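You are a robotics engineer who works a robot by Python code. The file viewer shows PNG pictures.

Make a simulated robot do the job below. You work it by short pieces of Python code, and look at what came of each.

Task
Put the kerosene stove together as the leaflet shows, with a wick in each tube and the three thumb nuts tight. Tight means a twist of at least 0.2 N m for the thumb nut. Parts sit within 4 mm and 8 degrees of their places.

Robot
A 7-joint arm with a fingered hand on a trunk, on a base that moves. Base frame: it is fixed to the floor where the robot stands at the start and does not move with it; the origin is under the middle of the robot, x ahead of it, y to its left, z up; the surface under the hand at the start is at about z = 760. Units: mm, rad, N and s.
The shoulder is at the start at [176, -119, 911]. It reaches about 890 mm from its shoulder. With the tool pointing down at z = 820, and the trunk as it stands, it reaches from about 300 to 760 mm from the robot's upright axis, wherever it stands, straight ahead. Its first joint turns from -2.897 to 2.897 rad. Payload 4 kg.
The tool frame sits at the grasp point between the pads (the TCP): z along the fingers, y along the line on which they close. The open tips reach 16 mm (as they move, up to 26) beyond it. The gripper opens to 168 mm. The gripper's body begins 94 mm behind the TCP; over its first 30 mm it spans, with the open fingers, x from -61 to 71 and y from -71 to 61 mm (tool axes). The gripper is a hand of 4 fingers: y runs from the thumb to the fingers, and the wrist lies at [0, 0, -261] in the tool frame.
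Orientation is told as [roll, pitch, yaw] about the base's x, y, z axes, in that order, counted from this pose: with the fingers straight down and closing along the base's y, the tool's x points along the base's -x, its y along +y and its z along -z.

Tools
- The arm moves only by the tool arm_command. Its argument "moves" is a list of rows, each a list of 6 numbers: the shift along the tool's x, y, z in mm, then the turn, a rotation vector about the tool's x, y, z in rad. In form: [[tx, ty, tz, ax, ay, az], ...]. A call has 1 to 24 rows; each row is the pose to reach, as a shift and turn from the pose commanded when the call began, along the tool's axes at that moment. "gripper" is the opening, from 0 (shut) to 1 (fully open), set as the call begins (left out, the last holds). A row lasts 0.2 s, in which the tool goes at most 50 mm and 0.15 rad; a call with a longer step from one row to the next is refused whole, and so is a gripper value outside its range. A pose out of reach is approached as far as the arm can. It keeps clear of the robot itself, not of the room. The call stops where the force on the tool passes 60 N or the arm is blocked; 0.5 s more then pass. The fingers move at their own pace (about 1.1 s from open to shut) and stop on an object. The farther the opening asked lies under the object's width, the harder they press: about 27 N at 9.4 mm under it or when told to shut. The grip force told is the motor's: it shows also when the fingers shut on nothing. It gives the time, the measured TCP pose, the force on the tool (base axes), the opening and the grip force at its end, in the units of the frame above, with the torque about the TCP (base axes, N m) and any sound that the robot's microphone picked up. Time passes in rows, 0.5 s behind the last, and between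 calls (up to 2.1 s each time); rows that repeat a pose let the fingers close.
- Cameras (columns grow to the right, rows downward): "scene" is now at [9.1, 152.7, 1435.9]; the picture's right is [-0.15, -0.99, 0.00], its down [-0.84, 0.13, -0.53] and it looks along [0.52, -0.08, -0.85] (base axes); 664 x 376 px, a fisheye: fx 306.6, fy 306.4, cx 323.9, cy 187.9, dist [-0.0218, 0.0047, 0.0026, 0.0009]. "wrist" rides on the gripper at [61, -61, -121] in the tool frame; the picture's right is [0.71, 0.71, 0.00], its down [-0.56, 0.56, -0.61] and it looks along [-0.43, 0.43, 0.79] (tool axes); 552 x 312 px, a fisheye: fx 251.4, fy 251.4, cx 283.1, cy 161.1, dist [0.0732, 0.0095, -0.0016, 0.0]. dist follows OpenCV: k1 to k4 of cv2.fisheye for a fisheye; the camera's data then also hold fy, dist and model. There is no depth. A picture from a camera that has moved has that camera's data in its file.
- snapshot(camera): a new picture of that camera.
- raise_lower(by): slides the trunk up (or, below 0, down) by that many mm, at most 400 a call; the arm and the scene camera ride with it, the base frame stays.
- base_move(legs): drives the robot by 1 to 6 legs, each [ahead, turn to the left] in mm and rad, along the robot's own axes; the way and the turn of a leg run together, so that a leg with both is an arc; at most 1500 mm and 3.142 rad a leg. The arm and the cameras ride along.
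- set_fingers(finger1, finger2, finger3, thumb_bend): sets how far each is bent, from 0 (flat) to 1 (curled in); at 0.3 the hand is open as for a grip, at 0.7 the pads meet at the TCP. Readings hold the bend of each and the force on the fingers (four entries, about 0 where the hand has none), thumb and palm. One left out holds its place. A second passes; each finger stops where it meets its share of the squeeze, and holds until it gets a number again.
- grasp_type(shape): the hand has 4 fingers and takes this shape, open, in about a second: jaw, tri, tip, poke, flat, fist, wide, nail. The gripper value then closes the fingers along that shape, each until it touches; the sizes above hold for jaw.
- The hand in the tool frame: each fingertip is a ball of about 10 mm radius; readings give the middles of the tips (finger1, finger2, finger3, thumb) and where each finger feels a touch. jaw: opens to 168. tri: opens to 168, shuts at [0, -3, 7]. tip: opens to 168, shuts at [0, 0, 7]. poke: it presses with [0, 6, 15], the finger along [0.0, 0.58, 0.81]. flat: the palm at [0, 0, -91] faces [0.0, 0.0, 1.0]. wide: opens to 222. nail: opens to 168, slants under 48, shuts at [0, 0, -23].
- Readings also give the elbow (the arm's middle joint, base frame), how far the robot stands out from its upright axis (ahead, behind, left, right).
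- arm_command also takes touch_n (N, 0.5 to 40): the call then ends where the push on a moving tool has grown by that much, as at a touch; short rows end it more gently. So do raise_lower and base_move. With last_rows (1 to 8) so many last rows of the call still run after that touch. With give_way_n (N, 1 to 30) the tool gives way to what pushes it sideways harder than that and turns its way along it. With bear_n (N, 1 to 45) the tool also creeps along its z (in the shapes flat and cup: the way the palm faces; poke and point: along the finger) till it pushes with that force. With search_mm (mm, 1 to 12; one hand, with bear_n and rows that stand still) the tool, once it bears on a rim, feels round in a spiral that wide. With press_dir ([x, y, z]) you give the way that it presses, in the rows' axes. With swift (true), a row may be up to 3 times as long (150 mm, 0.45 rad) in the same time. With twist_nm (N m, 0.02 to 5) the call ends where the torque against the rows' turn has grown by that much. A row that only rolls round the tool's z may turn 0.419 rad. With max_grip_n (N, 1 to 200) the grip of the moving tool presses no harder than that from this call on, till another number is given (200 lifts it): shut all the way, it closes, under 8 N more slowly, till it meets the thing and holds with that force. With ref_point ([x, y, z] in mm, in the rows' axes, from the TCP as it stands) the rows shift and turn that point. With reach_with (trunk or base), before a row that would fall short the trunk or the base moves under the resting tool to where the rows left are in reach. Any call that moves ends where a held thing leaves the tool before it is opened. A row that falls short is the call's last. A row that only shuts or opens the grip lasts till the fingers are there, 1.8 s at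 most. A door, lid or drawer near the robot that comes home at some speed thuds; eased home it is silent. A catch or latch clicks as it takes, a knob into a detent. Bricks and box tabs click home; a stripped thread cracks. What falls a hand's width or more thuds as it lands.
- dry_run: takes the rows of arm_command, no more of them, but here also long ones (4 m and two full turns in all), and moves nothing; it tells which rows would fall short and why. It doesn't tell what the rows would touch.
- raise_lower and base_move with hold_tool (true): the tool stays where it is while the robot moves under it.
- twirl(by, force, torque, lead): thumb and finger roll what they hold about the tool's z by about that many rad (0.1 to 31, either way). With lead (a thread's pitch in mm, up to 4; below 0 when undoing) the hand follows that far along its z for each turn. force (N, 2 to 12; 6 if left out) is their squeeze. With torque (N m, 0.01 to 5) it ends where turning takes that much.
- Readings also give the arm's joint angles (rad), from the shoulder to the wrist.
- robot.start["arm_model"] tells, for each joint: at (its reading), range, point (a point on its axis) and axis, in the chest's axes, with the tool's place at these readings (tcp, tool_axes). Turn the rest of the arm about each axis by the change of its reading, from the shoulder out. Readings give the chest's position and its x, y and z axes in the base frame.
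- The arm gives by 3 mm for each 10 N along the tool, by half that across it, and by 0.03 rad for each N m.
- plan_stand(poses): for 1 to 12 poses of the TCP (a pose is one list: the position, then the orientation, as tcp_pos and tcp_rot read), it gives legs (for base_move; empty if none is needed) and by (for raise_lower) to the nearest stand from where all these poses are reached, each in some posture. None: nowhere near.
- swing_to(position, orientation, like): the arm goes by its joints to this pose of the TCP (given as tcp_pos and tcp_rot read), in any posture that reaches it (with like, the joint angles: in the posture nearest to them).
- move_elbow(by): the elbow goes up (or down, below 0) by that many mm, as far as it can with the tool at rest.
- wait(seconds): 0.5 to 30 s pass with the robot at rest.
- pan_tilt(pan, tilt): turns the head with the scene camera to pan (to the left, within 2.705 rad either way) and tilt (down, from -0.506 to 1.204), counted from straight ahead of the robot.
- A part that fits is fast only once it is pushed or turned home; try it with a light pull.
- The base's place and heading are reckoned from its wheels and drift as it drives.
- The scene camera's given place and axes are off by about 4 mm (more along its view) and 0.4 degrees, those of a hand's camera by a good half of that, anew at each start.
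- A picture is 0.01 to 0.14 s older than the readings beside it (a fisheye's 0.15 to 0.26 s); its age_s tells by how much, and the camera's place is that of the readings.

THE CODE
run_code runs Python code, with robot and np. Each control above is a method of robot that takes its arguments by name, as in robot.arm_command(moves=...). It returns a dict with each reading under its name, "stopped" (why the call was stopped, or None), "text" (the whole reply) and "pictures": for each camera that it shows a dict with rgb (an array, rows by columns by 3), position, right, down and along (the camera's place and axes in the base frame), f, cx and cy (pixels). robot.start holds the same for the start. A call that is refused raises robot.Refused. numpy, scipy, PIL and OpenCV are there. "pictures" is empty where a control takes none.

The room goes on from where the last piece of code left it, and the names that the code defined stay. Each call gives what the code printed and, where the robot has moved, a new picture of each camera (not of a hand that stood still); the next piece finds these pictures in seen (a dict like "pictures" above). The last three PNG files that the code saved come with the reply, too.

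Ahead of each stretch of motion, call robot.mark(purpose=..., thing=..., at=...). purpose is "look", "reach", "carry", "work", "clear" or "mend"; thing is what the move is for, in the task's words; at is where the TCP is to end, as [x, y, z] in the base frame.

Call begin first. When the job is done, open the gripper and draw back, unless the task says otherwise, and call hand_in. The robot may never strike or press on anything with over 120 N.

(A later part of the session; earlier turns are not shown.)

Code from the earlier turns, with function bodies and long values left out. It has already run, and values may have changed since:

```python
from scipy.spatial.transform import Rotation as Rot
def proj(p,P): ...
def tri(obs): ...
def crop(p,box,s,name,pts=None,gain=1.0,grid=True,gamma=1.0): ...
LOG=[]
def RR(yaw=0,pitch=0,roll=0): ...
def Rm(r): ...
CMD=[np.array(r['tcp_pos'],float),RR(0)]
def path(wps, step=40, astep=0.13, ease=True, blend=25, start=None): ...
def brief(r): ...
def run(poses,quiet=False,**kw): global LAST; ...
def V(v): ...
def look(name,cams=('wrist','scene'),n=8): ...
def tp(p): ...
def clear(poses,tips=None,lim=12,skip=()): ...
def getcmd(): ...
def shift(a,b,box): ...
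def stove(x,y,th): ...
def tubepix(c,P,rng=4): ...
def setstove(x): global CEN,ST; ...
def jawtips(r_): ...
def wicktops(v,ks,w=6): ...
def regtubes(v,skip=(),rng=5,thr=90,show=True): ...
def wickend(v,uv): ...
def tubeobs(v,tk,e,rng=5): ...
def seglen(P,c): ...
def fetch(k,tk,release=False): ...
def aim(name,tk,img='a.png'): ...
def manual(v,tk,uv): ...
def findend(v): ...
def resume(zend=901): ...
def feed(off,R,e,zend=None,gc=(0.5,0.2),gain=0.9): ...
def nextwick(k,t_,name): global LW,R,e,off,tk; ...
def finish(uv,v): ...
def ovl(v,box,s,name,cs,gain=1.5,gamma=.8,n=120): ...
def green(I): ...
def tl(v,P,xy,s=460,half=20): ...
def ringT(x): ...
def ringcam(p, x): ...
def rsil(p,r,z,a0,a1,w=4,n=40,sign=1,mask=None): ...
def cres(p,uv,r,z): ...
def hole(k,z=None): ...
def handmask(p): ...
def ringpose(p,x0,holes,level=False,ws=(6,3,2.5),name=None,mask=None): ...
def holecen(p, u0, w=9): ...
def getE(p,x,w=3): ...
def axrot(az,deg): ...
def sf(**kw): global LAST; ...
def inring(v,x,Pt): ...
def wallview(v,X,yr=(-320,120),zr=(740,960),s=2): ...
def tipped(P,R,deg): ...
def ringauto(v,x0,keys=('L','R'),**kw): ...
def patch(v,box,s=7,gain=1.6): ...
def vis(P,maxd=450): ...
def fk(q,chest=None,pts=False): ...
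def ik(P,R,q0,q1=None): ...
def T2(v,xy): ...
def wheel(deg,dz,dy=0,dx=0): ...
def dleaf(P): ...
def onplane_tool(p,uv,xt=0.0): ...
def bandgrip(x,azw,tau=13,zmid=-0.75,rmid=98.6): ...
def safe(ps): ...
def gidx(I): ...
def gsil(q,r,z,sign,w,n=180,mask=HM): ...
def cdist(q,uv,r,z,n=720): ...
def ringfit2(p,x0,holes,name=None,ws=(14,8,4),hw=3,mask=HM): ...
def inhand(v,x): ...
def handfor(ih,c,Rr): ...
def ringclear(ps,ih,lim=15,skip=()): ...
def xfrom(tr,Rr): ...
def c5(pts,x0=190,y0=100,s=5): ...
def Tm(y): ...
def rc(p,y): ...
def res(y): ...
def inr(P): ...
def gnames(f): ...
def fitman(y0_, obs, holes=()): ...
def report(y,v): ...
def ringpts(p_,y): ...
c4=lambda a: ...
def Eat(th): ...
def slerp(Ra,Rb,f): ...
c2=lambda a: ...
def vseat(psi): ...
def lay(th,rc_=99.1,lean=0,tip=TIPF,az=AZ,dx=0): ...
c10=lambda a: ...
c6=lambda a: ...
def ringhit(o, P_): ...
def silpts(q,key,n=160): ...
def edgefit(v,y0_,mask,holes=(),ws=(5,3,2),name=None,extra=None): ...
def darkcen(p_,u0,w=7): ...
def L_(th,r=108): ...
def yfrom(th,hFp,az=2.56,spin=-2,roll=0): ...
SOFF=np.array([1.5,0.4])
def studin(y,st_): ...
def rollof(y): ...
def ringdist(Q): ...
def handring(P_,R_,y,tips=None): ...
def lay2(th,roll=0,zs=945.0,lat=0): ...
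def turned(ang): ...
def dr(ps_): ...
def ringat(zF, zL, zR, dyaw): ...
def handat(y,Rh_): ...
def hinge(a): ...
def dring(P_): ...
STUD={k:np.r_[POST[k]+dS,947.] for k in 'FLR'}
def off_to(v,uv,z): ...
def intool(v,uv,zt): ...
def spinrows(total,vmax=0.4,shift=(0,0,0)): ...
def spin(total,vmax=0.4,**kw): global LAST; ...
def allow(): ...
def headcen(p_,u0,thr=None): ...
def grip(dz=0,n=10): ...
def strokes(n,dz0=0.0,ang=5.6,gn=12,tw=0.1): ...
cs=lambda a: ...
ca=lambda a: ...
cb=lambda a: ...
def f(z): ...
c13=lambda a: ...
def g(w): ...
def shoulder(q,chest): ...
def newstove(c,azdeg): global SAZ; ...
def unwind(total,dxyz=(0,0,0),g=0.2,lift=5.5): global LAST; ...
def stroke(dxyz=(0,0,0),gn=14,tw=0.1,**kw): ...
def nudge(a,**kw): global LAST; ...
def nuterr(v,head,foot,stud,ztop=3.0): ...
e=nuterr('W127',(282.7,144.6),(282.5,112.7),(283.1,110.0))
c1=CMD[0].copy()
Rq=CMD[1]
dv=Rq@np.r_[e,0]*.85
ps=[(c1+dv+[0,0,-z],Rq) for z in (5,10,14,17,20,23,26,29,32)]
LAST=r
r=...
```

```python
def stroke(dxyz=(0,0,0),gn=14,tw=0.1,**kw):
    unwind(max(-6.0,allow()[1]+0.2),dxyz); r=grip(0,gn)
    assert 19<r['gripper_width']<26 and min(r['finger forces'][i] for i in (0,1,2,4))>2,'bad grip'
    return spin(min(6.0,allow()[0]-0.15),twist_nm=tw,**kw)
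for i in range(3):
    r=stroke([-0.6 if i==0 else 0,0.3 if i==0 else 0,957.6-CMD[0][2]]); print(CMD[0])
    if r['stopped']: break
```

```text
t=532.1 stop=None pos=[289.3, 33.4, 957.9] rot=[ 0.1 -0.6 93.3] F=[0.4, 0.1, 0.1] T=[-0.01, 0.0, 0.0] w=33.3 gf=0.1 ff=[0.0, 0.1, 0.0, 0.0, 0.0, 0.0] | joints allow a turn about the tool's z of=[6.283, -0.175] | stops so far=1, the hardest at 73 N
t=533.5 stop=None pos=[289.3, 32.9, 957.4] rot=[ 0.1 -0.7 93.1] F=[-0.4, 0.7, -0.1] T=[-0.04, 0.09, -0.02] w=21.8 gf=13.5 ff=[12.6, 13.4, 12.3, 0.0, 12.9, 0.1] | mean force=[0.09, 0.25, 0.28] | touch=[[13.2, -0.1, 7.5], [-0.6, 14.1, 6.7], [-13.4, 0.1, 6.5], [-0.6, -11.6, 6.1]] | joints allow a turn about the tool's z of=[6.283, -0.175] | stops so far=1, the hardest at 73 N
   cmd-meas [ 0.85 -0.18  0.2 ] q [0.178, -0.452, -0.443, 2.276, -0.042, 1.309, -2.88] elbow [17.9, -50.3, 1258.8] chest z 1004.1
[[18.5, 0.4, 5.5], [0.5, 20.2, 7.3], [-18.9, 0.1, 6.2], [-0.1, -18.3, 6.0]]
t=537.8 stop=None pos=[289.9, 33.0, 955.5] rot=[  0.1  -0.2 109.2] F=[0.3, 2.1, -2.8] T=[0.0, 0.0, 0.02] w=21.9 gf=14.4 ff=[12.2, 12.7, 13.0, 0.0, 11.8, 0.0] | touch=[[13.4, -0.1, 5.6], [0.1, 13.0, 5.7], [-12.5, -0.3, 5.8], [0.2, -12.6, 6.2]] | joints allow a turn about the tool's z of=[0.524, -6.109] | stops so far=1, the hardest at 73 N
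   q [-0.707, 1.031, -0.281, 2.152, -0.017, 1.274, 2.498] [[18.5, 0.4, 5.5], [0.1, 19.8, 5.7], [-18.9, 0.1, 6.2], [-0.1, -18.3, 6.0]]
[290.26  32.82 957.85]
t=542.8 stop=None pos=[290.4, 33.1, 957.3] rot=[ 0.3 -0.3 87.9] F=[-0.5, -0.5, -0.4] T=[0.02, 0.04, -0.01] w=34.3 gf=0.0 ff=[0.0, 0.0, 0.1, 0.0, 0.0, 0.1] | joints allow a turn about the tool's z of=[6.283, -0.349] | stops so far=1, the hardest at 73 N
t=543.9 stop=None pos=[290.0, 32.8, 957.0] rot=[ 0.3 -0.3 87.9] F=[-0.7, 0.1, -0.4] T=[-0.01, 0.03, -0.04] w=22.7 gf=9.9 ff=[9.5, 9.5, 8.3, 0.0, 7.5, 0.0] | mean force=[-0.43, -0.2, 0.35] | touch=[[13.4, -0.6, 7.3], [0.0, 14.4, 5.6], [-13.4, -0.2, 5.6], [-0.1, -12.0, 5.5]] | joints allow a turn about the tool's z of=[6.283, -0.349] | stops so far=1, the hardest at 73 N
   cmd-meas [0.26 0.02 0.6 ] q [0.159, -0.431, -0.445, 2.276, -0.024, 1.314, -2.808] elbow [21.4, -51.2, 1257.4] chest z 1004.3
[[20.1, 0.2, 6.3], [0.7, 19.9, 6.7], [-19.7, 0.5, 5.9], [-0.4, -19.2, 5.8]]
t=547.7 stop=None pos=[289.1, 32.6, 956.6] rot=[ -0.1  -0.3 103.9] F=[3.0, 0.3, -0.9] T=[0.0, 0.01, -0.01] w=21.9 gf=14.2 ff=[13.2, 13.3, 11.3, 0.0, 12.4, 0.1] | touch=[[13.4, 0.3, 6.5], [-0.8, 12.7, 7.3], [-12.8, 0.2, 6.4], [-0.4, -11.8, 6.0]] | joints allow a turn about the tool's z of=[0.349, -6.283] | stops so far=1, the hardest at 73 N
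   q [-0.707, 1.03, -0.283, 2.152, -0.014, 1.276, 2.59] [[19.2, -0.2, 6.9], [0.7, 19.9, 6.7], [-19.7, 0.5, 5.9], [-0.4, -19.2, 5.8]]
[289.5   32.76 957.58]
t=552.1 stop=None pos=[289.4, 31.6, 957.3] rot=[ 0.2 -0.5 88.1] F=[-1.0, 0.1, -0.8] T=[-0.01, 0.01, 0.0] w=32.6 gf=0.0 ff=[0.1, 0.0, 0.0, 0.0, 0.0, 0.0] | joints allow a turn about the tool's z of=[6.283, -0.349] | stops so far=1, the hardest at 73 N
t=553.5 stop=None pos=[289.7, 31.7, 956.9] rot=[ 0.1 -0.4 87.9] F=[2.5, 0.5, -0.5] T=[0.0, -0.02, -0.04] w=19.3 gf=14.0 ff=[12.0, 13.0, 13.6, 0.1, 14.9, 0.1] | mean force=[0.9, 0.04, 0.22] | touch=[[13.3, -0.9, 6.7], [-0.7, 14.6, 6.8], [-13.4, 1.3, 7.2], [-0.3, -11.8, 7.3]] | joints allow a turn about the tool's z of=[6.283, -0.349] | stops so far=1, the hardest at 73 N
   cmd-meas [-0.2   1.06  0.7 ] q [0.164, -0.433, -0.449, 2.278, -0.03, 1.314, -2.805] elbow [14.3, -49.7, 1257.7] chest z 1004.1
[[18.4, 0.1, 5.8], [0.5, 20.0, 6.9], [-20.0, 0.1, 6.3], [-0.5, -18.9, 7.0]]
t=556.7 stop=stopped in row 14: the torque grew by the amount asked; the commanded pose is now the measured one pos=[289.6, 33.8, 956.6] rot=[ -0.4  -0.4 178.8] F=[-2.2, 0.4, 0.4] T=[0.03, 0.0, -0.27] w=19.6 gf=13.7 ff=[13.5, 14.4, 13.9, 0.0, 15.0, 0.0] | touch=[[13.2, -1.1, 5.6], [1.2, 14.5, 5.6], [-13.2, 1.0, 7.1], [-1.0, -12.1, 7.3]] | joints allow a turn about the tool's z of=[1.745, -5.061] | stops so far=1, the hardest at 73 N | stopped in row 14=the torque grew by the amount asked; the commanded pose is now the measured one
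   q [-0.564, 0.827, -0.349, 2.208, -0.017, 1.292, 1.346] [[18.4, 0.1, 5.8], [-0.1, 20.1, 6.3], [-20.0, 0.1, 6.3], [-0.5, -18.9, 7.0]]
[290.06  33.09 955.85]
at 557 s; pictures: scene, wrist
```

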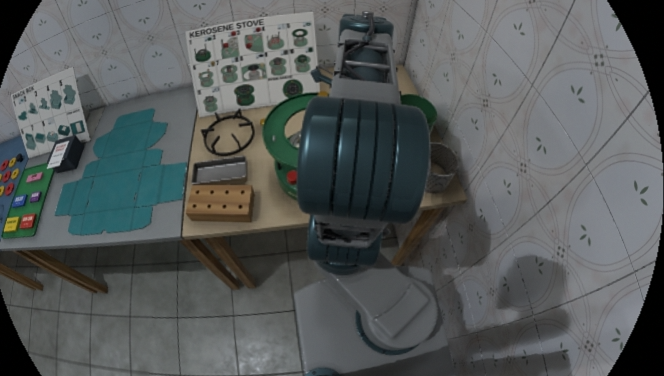

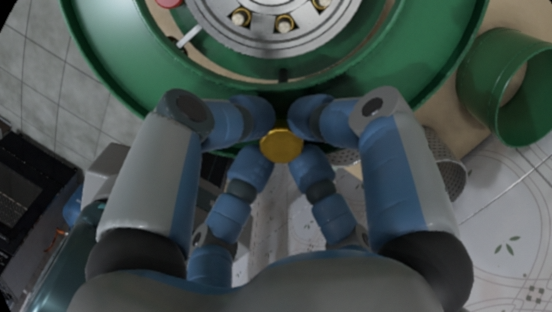

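```python
import inspect
robot.mark(purpose="work",thing="thumb nut",at=[290,33.5,956])
CMD[1]=Rm(LAST)
r=nudge(0.15,max_grip_n=20); print(r['ft_torque'],r['tcp_pos'])
```

```text
yaw 171.2 Tz 0.35 F [-0.8, -0.9, -0.7] ff [18.0, 18.8, 18.4, 0.0, 19.5, 0.0] None
[-0.01, 0.0, 0.35] [289.6, 33.8, 956.4]
at 558 s; pictures: scene, wrist
```

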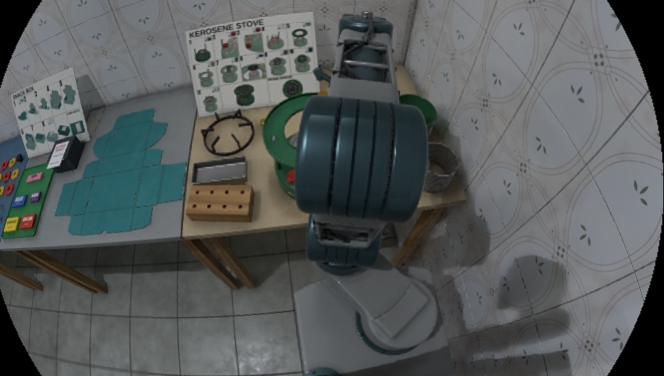

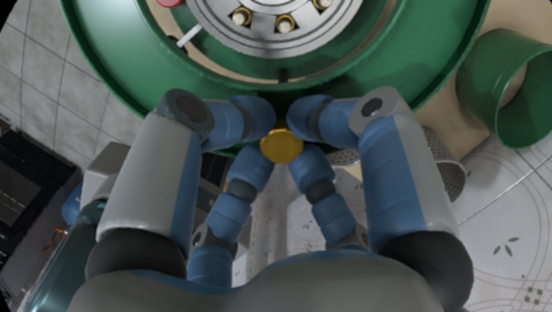

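```python
c=CMD[0].copy(); R_=CMD[1]
nutC=np.array([553.4,234.7])
Rv=RR(171.2)
ps=[(c,R_),(c+[0,0,2],R_),(c+[0,0,14],R_)]+path([(c+[0,0,55],Rv),([420,150,1012],RR(125)),([nutC[0]-4,nutC[1]-3,985],RR(85)),([nutC[0],nutC[1],900],RR(80)),([nutC[0],nutC[1],818],RR(80))],step=45,astep=0.145,start=(c+[0,0,14],R_))
print(len(ps),dr(ps)); print(clear(ps[4:],jawtips(28),lim=25))
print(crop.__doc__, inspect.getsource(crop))
print(proj(seen['scene'],np.array([553.4,234.7,786.])))
```

```text
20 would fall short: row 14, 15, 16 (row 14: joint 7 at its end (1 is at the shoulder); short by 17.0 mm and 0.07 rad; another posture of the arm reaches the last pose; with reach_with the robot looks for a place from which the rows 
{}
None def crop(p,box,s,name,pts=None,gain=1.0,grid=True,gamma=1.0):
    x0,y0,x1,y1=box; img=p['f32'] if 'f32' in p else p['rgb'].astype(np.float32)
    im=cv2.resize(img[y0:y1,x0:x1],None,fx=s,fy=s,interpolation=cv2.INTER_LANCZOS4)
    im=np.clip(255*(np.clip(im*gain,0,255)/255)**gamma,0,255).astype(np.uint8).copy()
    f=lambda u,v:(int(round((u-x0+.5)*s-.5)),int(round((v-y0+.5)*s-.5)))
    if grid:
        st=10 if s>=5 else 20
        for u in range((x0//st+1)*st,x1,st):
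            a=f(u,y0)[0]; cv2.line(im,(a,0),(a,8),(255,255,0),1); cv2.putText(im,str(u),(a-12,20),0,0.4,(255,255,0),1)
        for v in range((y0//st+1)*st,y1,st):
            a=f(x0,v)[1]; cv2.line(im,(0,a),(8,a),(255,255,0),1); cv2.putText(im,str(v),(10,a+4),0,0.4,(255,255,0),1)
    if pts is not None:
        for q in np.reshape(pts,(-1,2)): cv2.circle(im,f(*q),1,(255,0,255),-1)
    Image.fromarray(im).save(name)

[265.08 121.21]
at 558 s; pictures: scene, wrist
```

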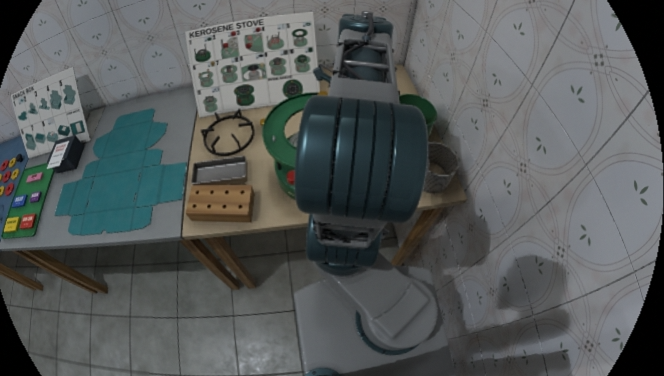

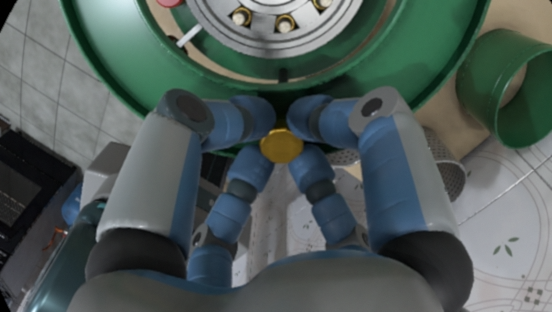

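```python
ps=[(c,R_),(c+[0,0,2],R_),(c+[0,0,14],R_)]+path([(c+[0,0,55],RR(180)),([420,150,1012],RR(215)),([nutC[0]-4,nutC[1]-3,985],RR(248)),([nutC[0],nutC[1],900],RR(260)),([nutC[0],nutC[1],818],RR(260))],step=45,astep=0.145,start=(c+[0,0,14],R_))
print(len(ps),dr(ps)); cl=clear(ps[4:]+[(np.r_[nutC,786.8],RR(260))],jawtips(28),lim=25); print(cl)
if safe(ps) and all(v[0]>6 or k=='table' for k,v in cl.items()):
    robot.mark(purpose="clear",thing="thumb nut",at=list(map(float,c+[0,0,14])))
    r=run(ps[:3],gripper=0.22,max_grip_n=200)
    robot.mark(purpose="reach",thing="thumb nut",at=[553.4,234.7,818])
    r=run(ps[3:]+[ps[-1]])
    look('130')
    p=V('W130'); uv=proj(p,np.r_[nutC,786]); print(uv)
    crop(p,(int(uv[0])-60,int(uv[1])-50,int(uv[0])+60,int(uv[1])+50),7,'a.png',pts=[uv])
```

```text
18 every row is in reach
{'table': (7.5, 'f1dist', [553.0, 235.0, 787.0])}
t=559.4 stop=None pos=[290.3, 33.1, 969.0] rot=[ -0.3  -0.4 170.7] F=[0.1, -1.1, 0.9] T=[0.02, 0.0, 0.02] w=38.1 gf=0.0 ff=[0.1, 0.0, 0.0, 0.0, 0.0, 0.0] | joints allow a turn about the tool's z of=[1.571, -5.236] | stops so far=1, the hardest at 73 N
   cmd-meas [-0.24 -0.01  0.85] q [-0.579, 0.85, -0.351, 2.161, -0.023, 1.339, 1.487] elbow [14.7, 107.1, 1266.1] chest z 1005.4
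t=562.9 stop=None pos=[552.9, 234.7, 815.4] rot=[  0.2   0.  -99.9] F=[0.3, 0.0, 0.4] T=[-0.03, 0.0, 0.0] w=37.6 gf=0.1 ff=[0.1, 0.0, 0.0, 0.0, 0.0, 0.0] | joints allow a turn about the tool's z of=[2.618, -3.665] | stops so far=1, the hardest at 73 N
   cmd-meas [0.5 0.  2.6] q [-0.398, 0.047, 0.843, 1.124, 0.005, 1.173, 0.52] elbow [290.9, 140.5, 1153.0] chest z 1005.6
130 cmd [553.4 234.7 818. ] read [552.9 234.7 815.4] cam [551.62 234.92 816.31] [  0.09  -0.01 -99.96]
[282.7  123.04]
at 563 s; pictures: scene, wrist, a.png
```

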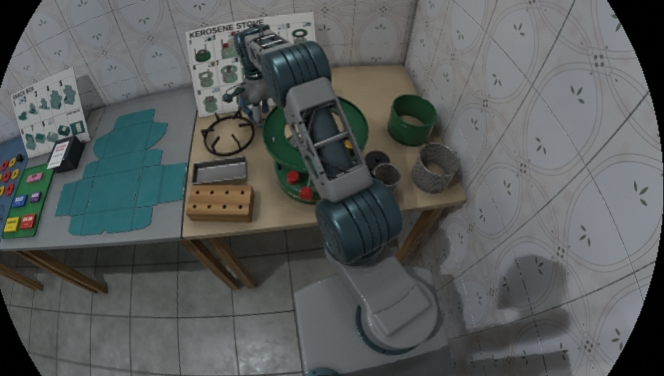

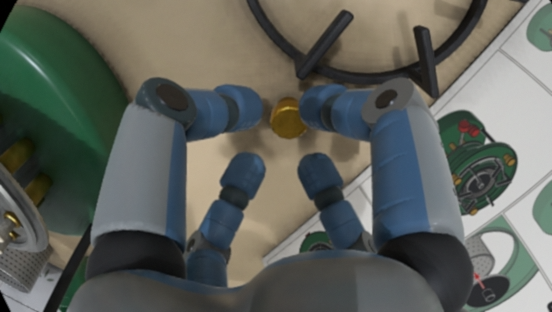

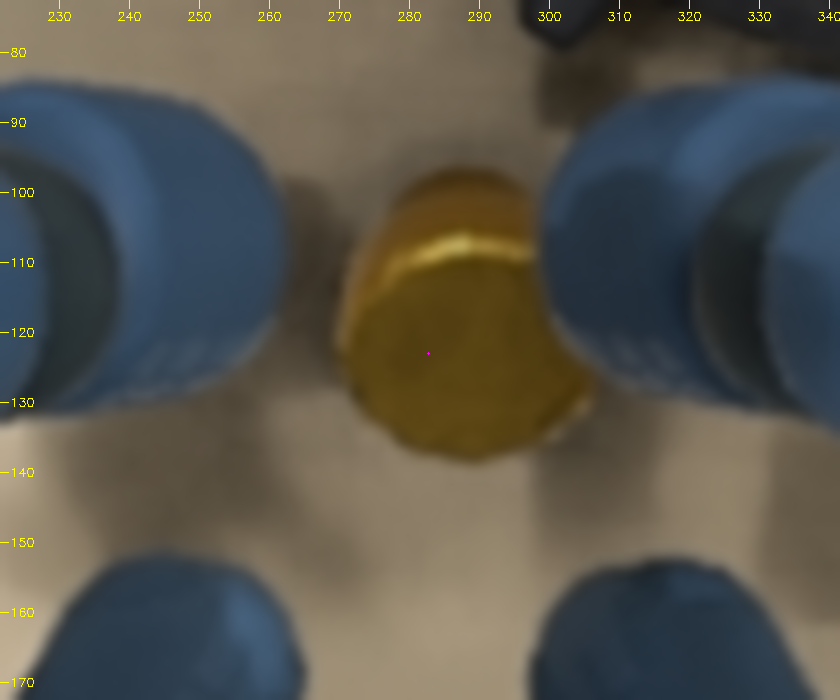

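```python
P_,o_=off_to('W130',(288.7,123.2),786); print(P_,o_)
tg=CMD[0].copy(); tg[:2]=np.array(LAST['tcp_pos'][:2])*0.5+CMD[0][:2]*0.5+o_[:2]*0.9; tg[2]=788.0
print(tg)
ps=path([(np.r_[tg[:2],806],RR(260)),(tg,RR(260))],step=12,blend=4)
assert np.linalg.norm(o_[:2])<8 and safe(ps)
robot.mark(purpose="reach",thing="thumb nut",at=list(map(float,tg)))
r=run(ps,touch_n=8)
if not r['stopped']:
    r=grip(0,10)
```

```text
[556.83 236.96 786.  ] [  5.22   2.04 -30.31]
[557.85 236.53 788.  ]
t=564.6 stop=None pos=[556.4, 238.2, 787.5] rot=[  0.2   0.  -99.9] F=[-0.9, 0.1, 1.0] T=[0.01, -0.02, 0.01] w=37.6 gf=0.1 ff=[0.0, 0.0, 0.0, 0.0, 0.0, 0.1] | joints allow a turn about the tool's z of=[2.618, -3.665] | stops so far=1, the hardest at 73 N
   cmd-meas [ 1.45 -1.67  0.5 ] q [-0.396, 0.044, 0.908, 1.108, 0.005, 1.122, 0.522] elbow [298.9, 142.1, 1137.1] chest z 1005.6
t=565.7 stop=None pos=[556.5, 236.7, 787.4] rot=[  0.2   0.  -99.9] F=[-0.3, 0.4, 0.3] T=[0.02, -0.01, 0.02] w=20.6 gf=10.1 ff=[9.3, 8.3, 9.5, 0.0, 8.9, 0.0] | mean force=[-0.02, 0.05, 0.24] | touch=[[11.3, 1.5, 6.8], [-1.2, 13.2, 7.3], [-12.2, -0.8, 6.8], [0.9, -11.7, 6.3]] | joints allow a turn about the tool's z of=[2.618, -3.665] | stops so far=1, the hardest at 73 N
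   cmd-meas [ 1.35 -0.17  0.6 ] q [-0.396, 0.044, 0.908, 1.108, 0.005, 1.122, 0.522] elbow [298.9, 142.1, 1137.1] chest z 1005.6
[[18.3, -0.3, 6.6], [-0.5, 20.3, 7.1], [-19.4, -0.3, 6.8], [0.5, -19.4, 6.3]]
at 566 s; pictures: scene, wrist
```

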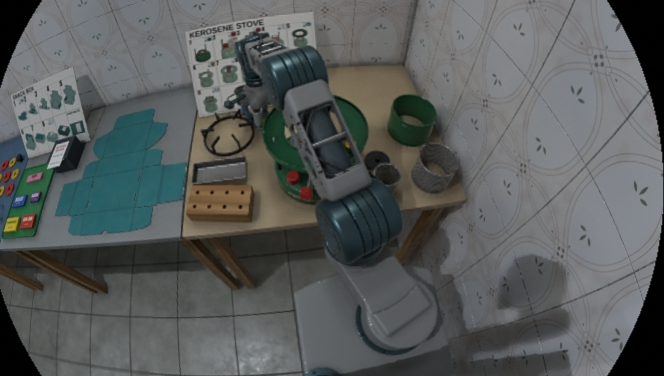

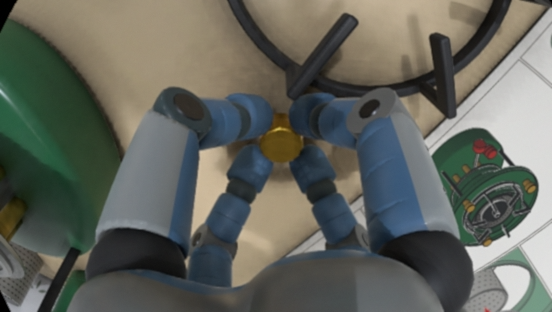

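```python
print(STUD)
sL=np.array([346,197.6]); c=CMD[0].copy()
ps=path([(c+[0,0,25],RR(262)),([552,236,900],RR(275)),([535,232,1000],RR(310)),([440,215,1015],RR(375)),([sL[0]+6,sL[1],1008],RR(425)),(np.r_[sL,993],RR(432))],step=40,astep=0.148)
print(len(ps),dr(ps)); cl=clear(ps[2:],lim=25); print(cl)
```

```text
{'F': array([458.75,  68.02, 947.  ]), 'L': array([346.08, 197.63, 947.  ]), 'R': array([290.17,  35.25, 947.  ])}
23 every row is in reach
{}
at 566 s; pictures: scene, wrist
```

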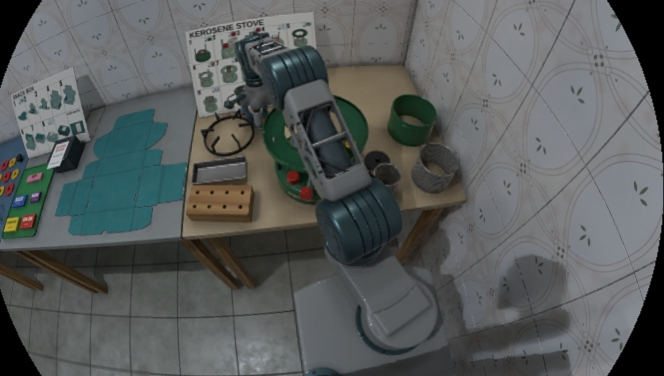

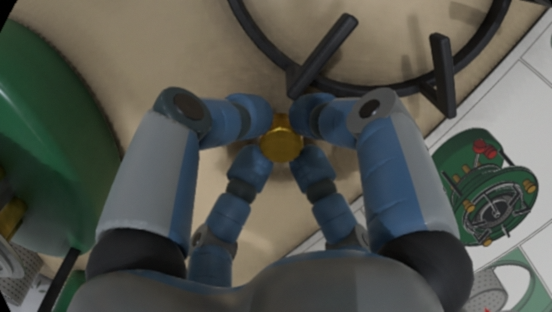

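```python
robot.mark(purpose="carry",thing="thumb nut",at=[346,197.6,993])
r=run(ps+[ps[-1]])
look('131')
crop(V('W131'),(240,80,330,170),9,'a.png',gain=1.3,gamma=0.8)
```

```text
t=570.7 stop=None pos=[344.1, 197.6, 994.2] rot=[-0.1 -0.1 72.5] F=[-0.5, 0.7, 0.1] T=[0.02, 0.02, -0.01] w=20.5 gf=10.4 ff=[9.6, 9.0, 9.7, 0.0, 9.3, 0.1] | touch=[[11.6, 0.3, 7.4], [-1.0, 13.0, 6.8], [-13.1, -1.2, 7.4], [1.7, -11.6, 5.9]] | joints allow a turn about the tool's z of=[5.585, -0.873] | stops so far=1, the hardest at 73 N
   cmd-meas [ 1.9  0.  -1.2] q [-0.052, -0.593, -0.049, 1.791, 0.0, 1.398, -2.187] elbow [115.3, 22.4, 1267.7] chest z 1003.9
131 cmd [346.  197.6 993. ] read [344.1 197.6 994.2] cam [344.11 196.69 994.27] [-0.15 -0.03 72.34]
at 571 s; pictures: scene, wrist, a.png
```

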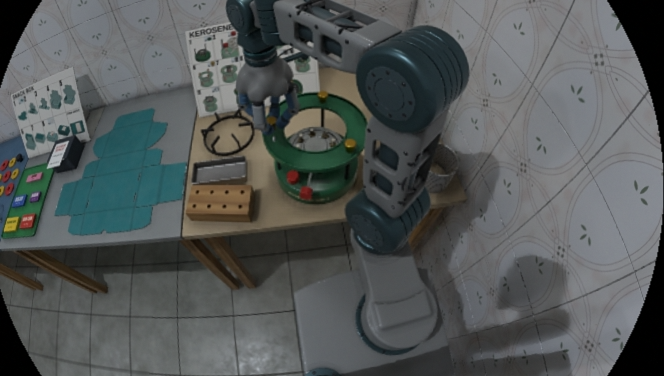

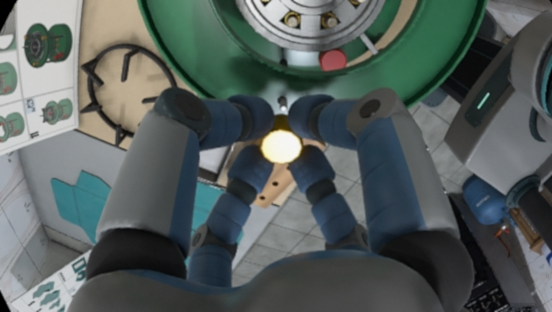

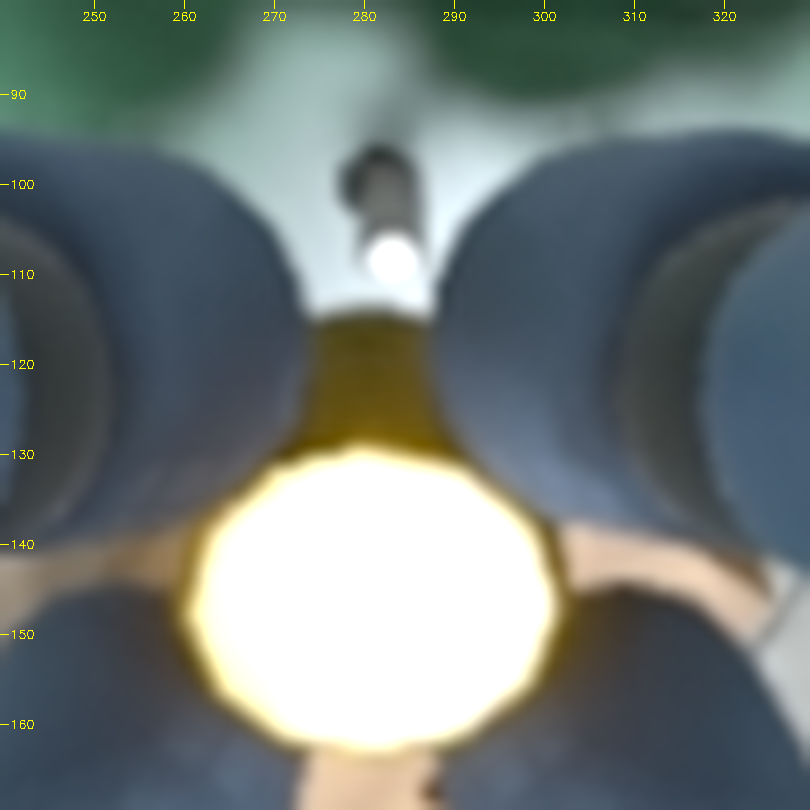

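```python
e=nuterr('W131',(280.8,146.0),(280.5,113.8),(283,108.2)); print(e)
t_,R_=tp(V('W131'))
for zt in (946.3,943.5):
    s_=intool('W131',(283,108.2),994.2-zt); print(zt,s_, R_@s_+LAST['tcp_pos'])
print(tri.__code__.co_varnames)
crop(V('S131'),(240,90,310,160),10,'a.png',pts=[proj(V('S131'),STUD['L'])+SOFF],gain=1.4,gamma=0.8)
```

```text
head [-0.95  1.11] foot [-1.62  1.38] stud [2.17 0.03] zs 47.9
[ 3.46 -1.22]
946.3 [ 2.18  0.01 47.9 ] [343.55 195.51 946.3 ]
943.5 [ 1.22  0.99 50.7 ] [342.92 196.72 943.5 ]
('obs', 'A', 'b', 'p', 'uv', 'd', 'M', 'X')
at 571 s; pictures: a.png
```

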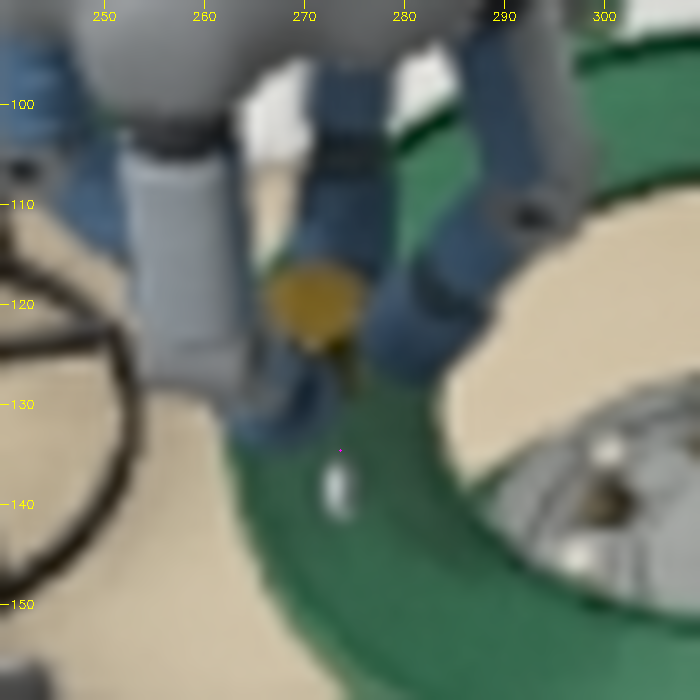

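```python
e=np.array([2.5,-0.26,0]); tg=np.array(LAST['tcp_pos'])+Rm(LAST)@e; tg[0]+=0.8; print(tg)
R_=CMD[1]
ps=path([(np.r_[tg[:2],980],R_),(np.r_[tg[:2],961.5],R_)],step=5,blend=3)
robot.mark(purpose="carry",thing="thumb nut",at=[float(tg[0]),float(tg[1]),961.5])
r=run(ps,touch_n=3)
look('132',cams=('wrist',))
```

```text
[344.4  195.14 994.2 ]
t=572.8 stop=stopped in row 8: the force on the tool changed by as much as was asked; the commanded pose now lies on the row's line, as far along as the tool got pos=[343.4, 195.6, 968.8] rot=[ 0.  -0.2 72.4] F=[0.3, 1.8, 0.1] T=[0.07, -0.03, 0.0] w=20.4 gf=9.8 ff=[9.3, 9.5, 11.0, 0.0, 9.4, 0.0] | touch=[[12.7, 0.5, 7.4], [-0.7, 12.8, 6.8], [-12.4, -0.7, 6.8], [1.0, -11.7, 5.8]] | joints allow a turn about the tool's z of=[5.585, -0.873] | stops so far=1, the hardest at 73 N | stopped in row 8=the force on the tool changed by as much as was asked; the commanded pose now lies on the row's line, as far along as the tool got
   cmd-meas [0. 0. 0.] q [-0.04, -0.609, -0.045, 1.878, -0.003, 1.307, -2.178] elbow [115.6, 20.0, 1265.7] chest z 1003.9
132 cmd [343.4 195.6 968.8] read [343.4 195.6 968.8] cam [342.63 195.93 968.53] [-0.05 -0.18 72.24]
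at 573 s; pictures: scene, wrist
```

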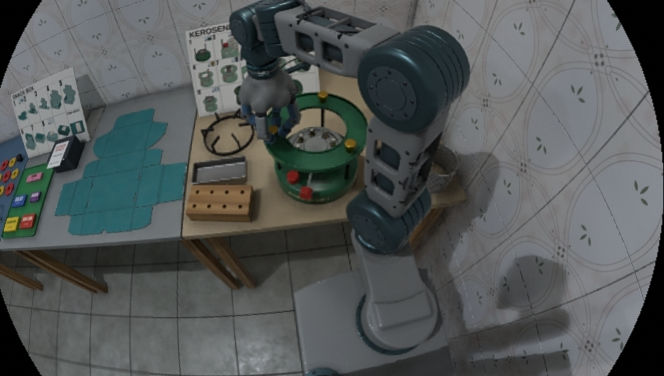

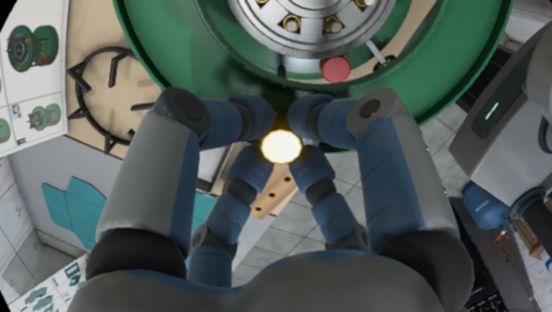

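```python
robot.mark(purpose="work",thing="thumb nut",at=[343.4,195.6,961])
R_=CMD[1]
r=robot.arm_command(moves=[[0]*6]*3,bear_n=4,search_mm=3); LAST=r; LOG.append(r['text']); brief(r); print(r['text'][-420:])
CMD[1]=R_; CMD[0]=getcmd(); print(CMD[0])
```

```text
t=592.7 stop=None pos=[343.6, 196.6, 959.3] rot=[ 0.  -0.1 72.2] F=[0.0, -2.6, 5.6] T=[-0.02, 0.04, 0.01] w=21.6 gf=10.0 ff=[10.9, 9.4, 10.6, 0.0, 8.5, 0.0] | mean force=[0.41, 0.63, 2.08] | touch=[[13.1, -0.3, 6.7], [-0.4, 13.5, 6.7], [-13.1, 0.5, 6.0], [0.6, -12.1, 5.5]] | joints allow a turn about the tool's z of=[5.585, -0.873] | the tool went since the first touch=[0.0, 0.7, -0.3] | stops so far=1, the hardest at 73 N
 turn about the tool's z of: [5.585, -0.873]
the tool went since the first touch: [0.0, 0.7, -0.3]
trunk travel left (down, up): [-489.0, 101.0]
robot x, y, heading: [-130.5, 1.0, 0.001]
stands out: [543.0, 255.0, 267.0, 267.0]
chest position: [-130.4, -0.0, 1003.9]
chest axes: [[1.0, 0.0015, 0.0003], [-0.0015, 1.0, 0.0003], [-0.0003, -0.0003, 1.0]]
head pan, tilt: [-0.148, 1.012]
stops so far: 1, the hardest at 73 N
[342.64 197.73 957.05]
at 593 s; pictures: scene, wrist
```

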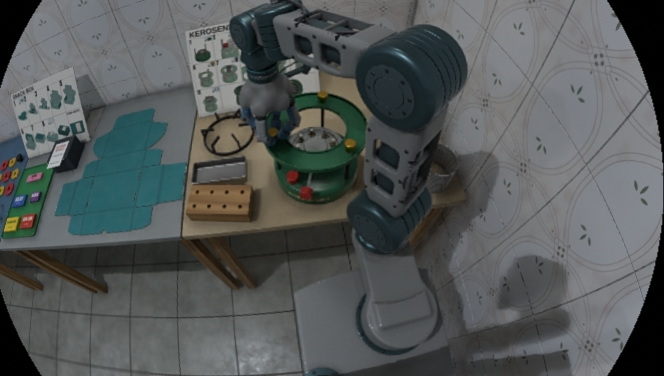

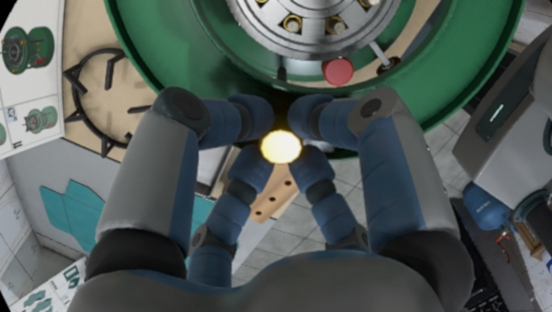

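```python
sh=CMD[1].T@np.array([0.6,-1.2,0]); tot=float(allow()[0]-0.2)
R_s=CMD[1]
r=robot.arm_command(moves=spinrows(tot,0.4,sh),bear_n=3,twist_nm=0.1,max_grip_n=14); LAST=r; LOG.append(r['text']); brief(r); print(r['joint angles'],r['fingertips'])
CMD[1]=RR(np.degrees(r['tcp_rot'][2])) if r['stopped'] else R_s@Rot.from_rotvec([0,0,tot]).as_matrix()
CMD[0]=getcmd(); print(CMD[0])
```

```text
t=596.2 stop=None pos=[343.6, 196.2, 958.7] rot=[  0.   -0.2 123.4] F=[-1.0, 0.7, -0.6] T=[-0.01, -0.02, 0.0] w=21.8 gf=14.4 ff=[13.6, 13.4, 14.9, 0.1, 12.2, 0.0] | touch=[[11.7, -0.3, 6.0], [-0.2, 13.5, 6.1], [-13.4, 0.2, 6.2], [0.0, -13.0, 6.4]] | joints allow a turn about the tool's z of=[0.175, -6.283] | stops so far=1, the hardest at 73 N
[-0.784, 0.529, -0.052, 1.918, -0.009, 1.276, 2.826] [[19.5, 0.4, 5.7], [-0.6, 20.2, 5.6], [-20.3, -0.4, 6.2], [0.5, -19.4, 6.3]]
[343.78 196.65 957.95]
at 596 s; pictures: scene, wrist
```

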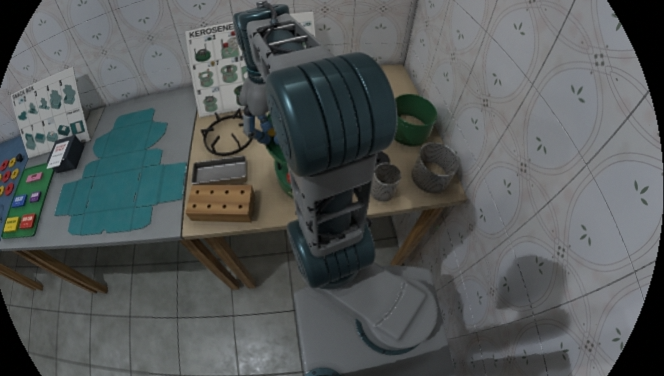

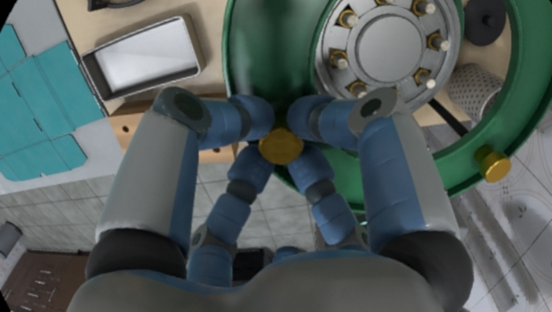

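```python
r=stroke([0,0,957.6-CMD[0][2]]); print(CMD[0])
```

```text
t=600.6 stop=None pos=[343.9, 197.1, 955.4] rot=[ -0.2  -0.2 107.6] F=[0.3, 1.0, 0.5] T=[0.02, -0.03, 0.01] w=33.2 gf=0.2 ff=[0.1, 0.0, 0.1, 0.0, 0.0, 0.0] | joints allow a turn about the tool's z of=[6.283, -0.349] | stops so far=1, the hardest at 73 N
t=601.8 stop=None pos=[344.1, 197.2, 955.1] rot=[ -0.2  -0.3 107.5] F=[0.4, 1.2, -0.5] T=[0.02, 0.01, -0.02] w=21.9 gf=9.9 ff=[9.0, 9.1, 9.4, 0.1, 9.4, 0.0] | mean force=[0.05, 0.06, 0.29] | touch=[[11.2, 0.3, 5.8], [0.1, 13.4, 6.4], [-12.9, -0.4, 7.4], [-0.5, -12.4, 5.6]] | joints allow a turn about the tool's z of=[6.283, -0.349] | stops so far=1, the hardest at 73 N
   cmd-meas [-0.32 -0.55  2.5 ] q [0.063, -0.754, 0.003, 1.868, -0.01, 1.267, -2.745] elbow [123.1, 15.6, 1267.2] chest z 1003.8
[[19.6, 0.0, 5.5], [-0.2, 19.7, 5.2], [-19.6, -0.1, 6.6], [0.0, -19.8, 5.8]]
t=605.4 stop=None pos=[343.4, 197.3, 954.7] rot=[ -0.2  -0.3 123.5] F=[-1.9, 4.3, -0.3] T=[0.06, 0.01, 0.02] w=22.0 gf=13.5 ff=[11.1, 11.3, 12.9, 0.0, 12.3, 0.0] | touch=[[11.9, 0.0, 6.0], [0.8, 13.2, 5.8], [-12.7, -0.4, 6.6], [-0.3, -13.3, 6.7]] | joints allow a turn about the tool's z of=[0.175, -6.283] | stops so far=1, the hardest at 73 N
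   q [-0.78, 0.531, -0.056, 1.932, -0.023, 1.264, 2.833] [[19.6, 0.0, 5.5], [-0.1, 19.0, 6.1], [-19.6, -0.1, 6.6], [0.5, -19.1, 5.3]]
[343.65 196.78 956.63]
at 605 s; pictures: scene, wrist
```

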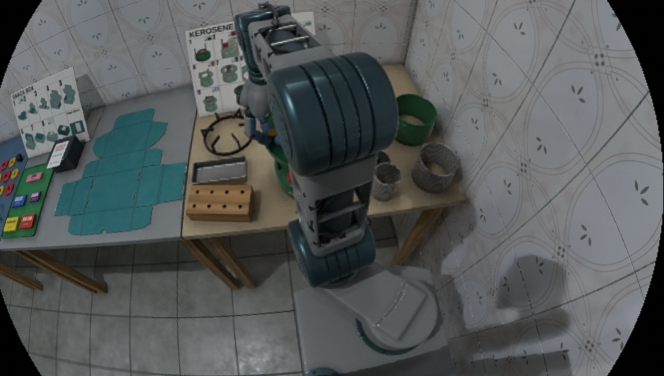

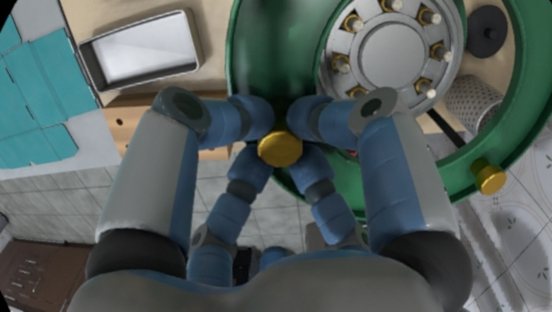

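```python
r=stroke([-0.3,0.7,959.0-CMD[0][2]]); print(CMD[0])
```

```text
t=609.8 stop=None pos=[343.0, 196.5, 958.9] rot=[  0.2   0.  107.4] F=[-0.4, -0.6, -0.6] T=[-0.02, 0.0, -0.04] w=34.5 gf=0.1 ff=[0.0, 0.0, 0.0, 0.1, 0.1, 0.1] | joints allow a turn about the tool's z of=[6.283, -0.349] | stops so far=1, the hardest at 73 N
t=611.1 stop=None pos=[342.9, 196.9, 958.6] rot=[  0.2   0.1 107.3] F=[-0.7, 0.7, 0.1] T=[0.02, 0.03, -0.02] w=23.5 gf=9.9 ff=[8.6, 8.1, 10.2, 0.0, 7.2, 0.1] | mean force=[0.13, 0.54, 0.37] | touch=[[13.1, 0.1, 6.4], [0.8, 12.6, 6.0], [-12.5, 1.3, 7.4], [-1.2, -12.6, 6.1]] | joints allow a turn about the tool's z of=[6.283, -0.349] | stops so far=1, the hardest at 73 N
   cmd-meas [0.45 0.58 0.4 ] q [0.061, -0.756, 0.01, 1.845, -0.005, 1.29, -2.744] elbow [125.0, 15.8, 1264.7] chest z 1003.5
[[20.0, 0.7, 5.4], [0.2, 20.1, 5.8], [-20.1, 0.8, 7.5], [-0.2, -20.3, 5.8]]
t=614.8 stop=None pos=[343.9, 197.9, 958.2] rot=[ -0.1  -0.2 123.7] F=[-0.1, -0.6, 1.0] T=[0.03, -0.01, 0.03] w=23.9 gf=10.3 ff=[12.2, 10.8, 12.5, 0.0, 9.2, 0.1] | touch=[[12.9, -1.5, 6.4], [1.1, 12.5, 6.2], [-13.0, 1.0, 7.0], [-0.9, -11.9, 5.4]] | joints allow a turn about the tool's z of=[0.175, -6.283] | stops so far=1, the hardest at 73 N
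   q [-0.759, 0.49, -0.063, 1.929, -0.012, 1.274, 2.836] [[20.0, 0.7, 5.4], [0.2, 20.1, 5.8], [-18.5, 0.1, 7.9], [-0.2, -18.8, 4.8]]
[343.47 197.58 959.98]
at 615 s; pictures: scene, wrist
```

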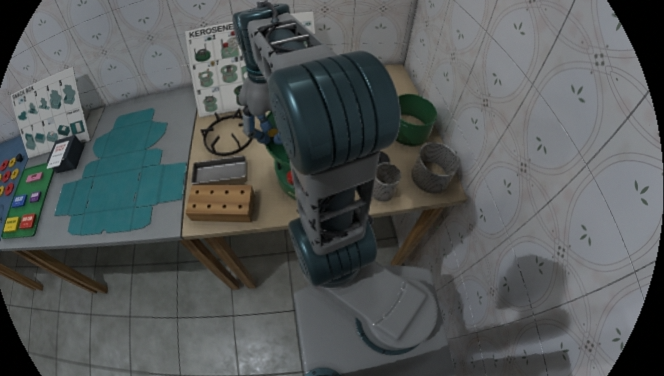

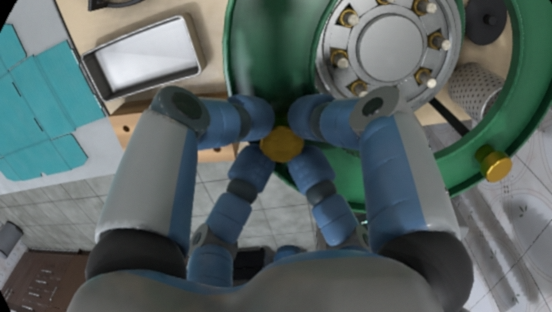

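```python
r=stroke([0,0,958.0-CMD[0][2]]); print(CMD[0])
```

```text
t=619.4 stop=None pos=[344.6, 196.1, 958.0] rot=[  0.   -0.1 107.9] F=[0.1, -0.9, -0.2] T=[0.02, 0.01, -0.04] w=34.4 gf=0.1 ff=[0.0, 0.0, 0.0, 0.1, 0.1, 0.0] | joints allow a turn about the tool's z of=[6.283, -0.349] | stops so far=1, the hardest at 73 N
t=621.1 stop=None pos=[344.2, 196.2, 958.0] rot=[  0.   -0.1 107.9] F=[-1.0, 0.6, -0.7] T=[0.01, 0.01, -0.01] w=23.5 gf=10.1 ff=[9.2, 9.8, 9.5, 0.0, 7.2, 0.0] | mean force=[-0.33, 0.12, 0.2] | touch=[[12.8, 1.5, 6.1], [-0.2, 14.3, 6.5], [-12.5, 0.2, 4.9], [0.0, -11.8, 6.4]] | joints allow a turn about the tool's z of=[6.283, -0.349] | stops so far=1, the hardest at 73 N
   cmd-meas [-0.73  1.38  0.  ] q [0.079, -0.777, 0.019, 1.841, -0.003, 1.285, -2.747] elbow [125.2, 13.7, 1266.0] chest z 1003.5
[[19.5, 0.6, 6.6], [0.3, 20.8, 5.9], [-20.3, 0.1, 6.2], [-0.1, -19.4, 6.0]]
t=624.7 stop=None pos=[342.8, 197.1, 957.2] rot=[  0.1  -0.3 123.7] F=[-0.2, 3.0, 0.6] T=[0.01, 0.02, 0.04] w=23.9 gf=13.8 ff=[12.1, 13.0, 13.3, 0.1, 11.6, 0.0] | touch=[[13.0, 0.9, 5.8], [0.1, 14.4, 6.4], [-12.9, -0.3, 5.8], [1.0, -11.4, 5.8]] | joints allow a turn about the tool's z of=[0.175, -6.283] | stops so far=1, the hardest at 73 N
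   q [-0.761, 0.497, -0.058, 1.93, -0.019, 1.271, 2.838] [[19.5, 0.6, 6.6], [0.3, 19.8, 5.9], [-19.2, -0.3, 6.3], [-0.1, -19.4, 6.0]]
[343.32 197.18 958.2 ]
at 625 s; pictures: scene, wrist
```

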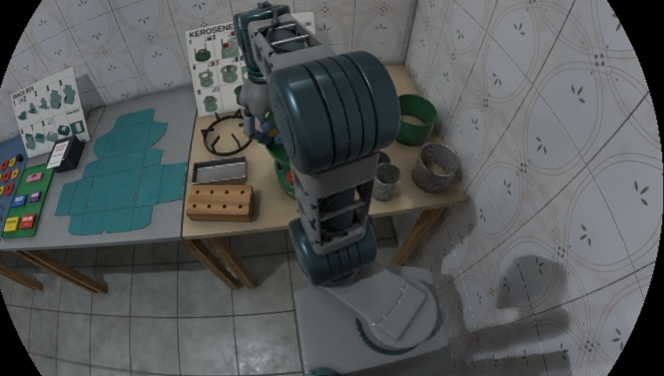

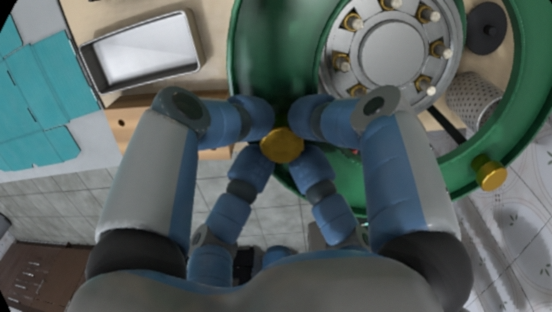

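```python
r=stroke([0,0.4,957.8-CMD[0][2]]); print(CMD[0])
```

```text
t=629.0 stop=None pos=[343.6, 199.3, 956.9] rot=[  0.   -0.1 107.9] F=[0.4, 0.2, 0.2] T=[-0.02, 0.0, 0.02] w=32.9 gf=0.1 ff=[0.1, 0.1, 0.0, 0.1, 0.0, 0.0] | joints allow a turn about the tool's z of=[6.283, -0.349] | stops so far=1, the hardest at 73 N
t=630.3 stop=None pos=[343.2, 198.2, 957.2] rot=[  0.1   0.  107.7] F=[-1.1, -1.2, 0.5] T=[-0.05, 0.02, 0.02] w=21.4 gf=9.8 ff=[10.2, 9.9, 8.9, 0.1, 8.5, 0.0] | mean force=[-0.24, -0.43, 0.27] | touch=[[14.1, -0.3, 7.0], [0.4, 14.6, 7.1], [-11.8, -0.4, 6.0], [-0.2, -12.7, 5.7]] | joints allow a turn about the tool's z of=[6.283, -0.349] | stops so far=1, the hardest at 73 N
   cmd-meas [ 0.12 -0.62  0.6 ] q [0.075, -0.778, 0.019, 1.847, 0.002, 1.278, -2.747] elbow [127.4, 13.5, 1266.6] chest z 1004.0
[[19.7, 0.3, 7.1], [0.7, 20.8, 7.3], [-19.2, -0.2, 6.1], [0.4, -19.1, 5.7]]
t=633.1 stop=stopped in row 12: the torque grew by the amount asked; the commanded pose is now the measured one pos=[342.1, 196.5, 956.6] rot=[  -0.2   -0.2 -117. ] F=[0.7, -1.7, -0.6] T=[-0.01, 0.0, -0.33] w=20.6 gf=14.0 ff=[13.5, 13.8, 13.2, 0.0, 12.9, 0.0] | touch=[[12.8, 0.1, 7.5], [0.1, 12.5, 6.6], [-11.8, 0.0, 6.0], [0.8, -12.0, 6.5]] | joints allow a turn about the tool's z of=[2.269, -4.189] | stops so far=1, the hardest at 73 N | stopped in row 12=the torque grew by the amount asked; the commanded pose is now the measured one
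   q [-0.459, 0.026, -0.105, 1.981, -0.007, 1.271, 0.911] [[19.7, 0.3, 7.1], [0.7, 20.8, 7.3], [-19.2, -0.2, 6.1], [0.4, -19.1, 5.7]]
[341.92 197.1  956.05]
at 633 s; pictures: scene, wrist
```

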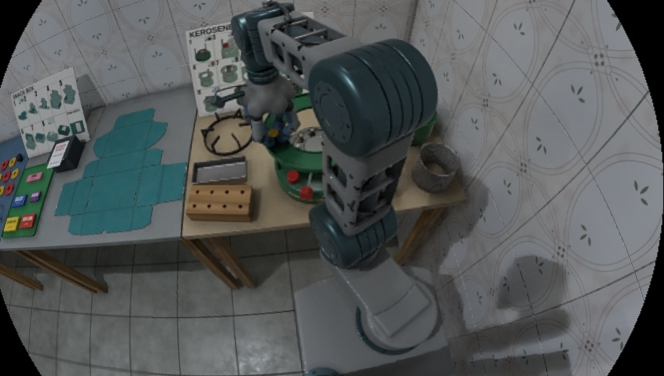

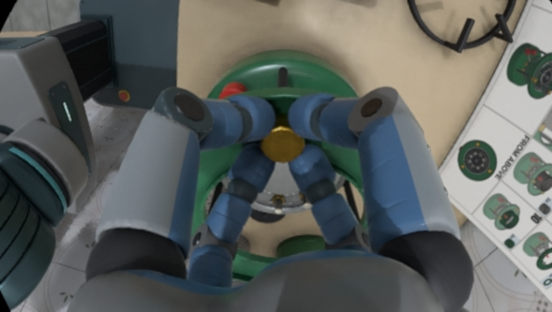

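```python
CMD[1]=Rm(LAST)
r=nudge(0.17,max_grip_n=20); print(r['ft_torque'],r['tcp_pos'])
```

```text
yaw -125.8 Tz 0.38 F [1.3, -0.3, -0.4] ff [19.3, 20.4, 19.5, 0.0, 19.6, 0.0] None
[-0.03, -0.02, 0.38] [342.2, 196.5, 956.4]
at 634 s; pictures: scene, wrist
```

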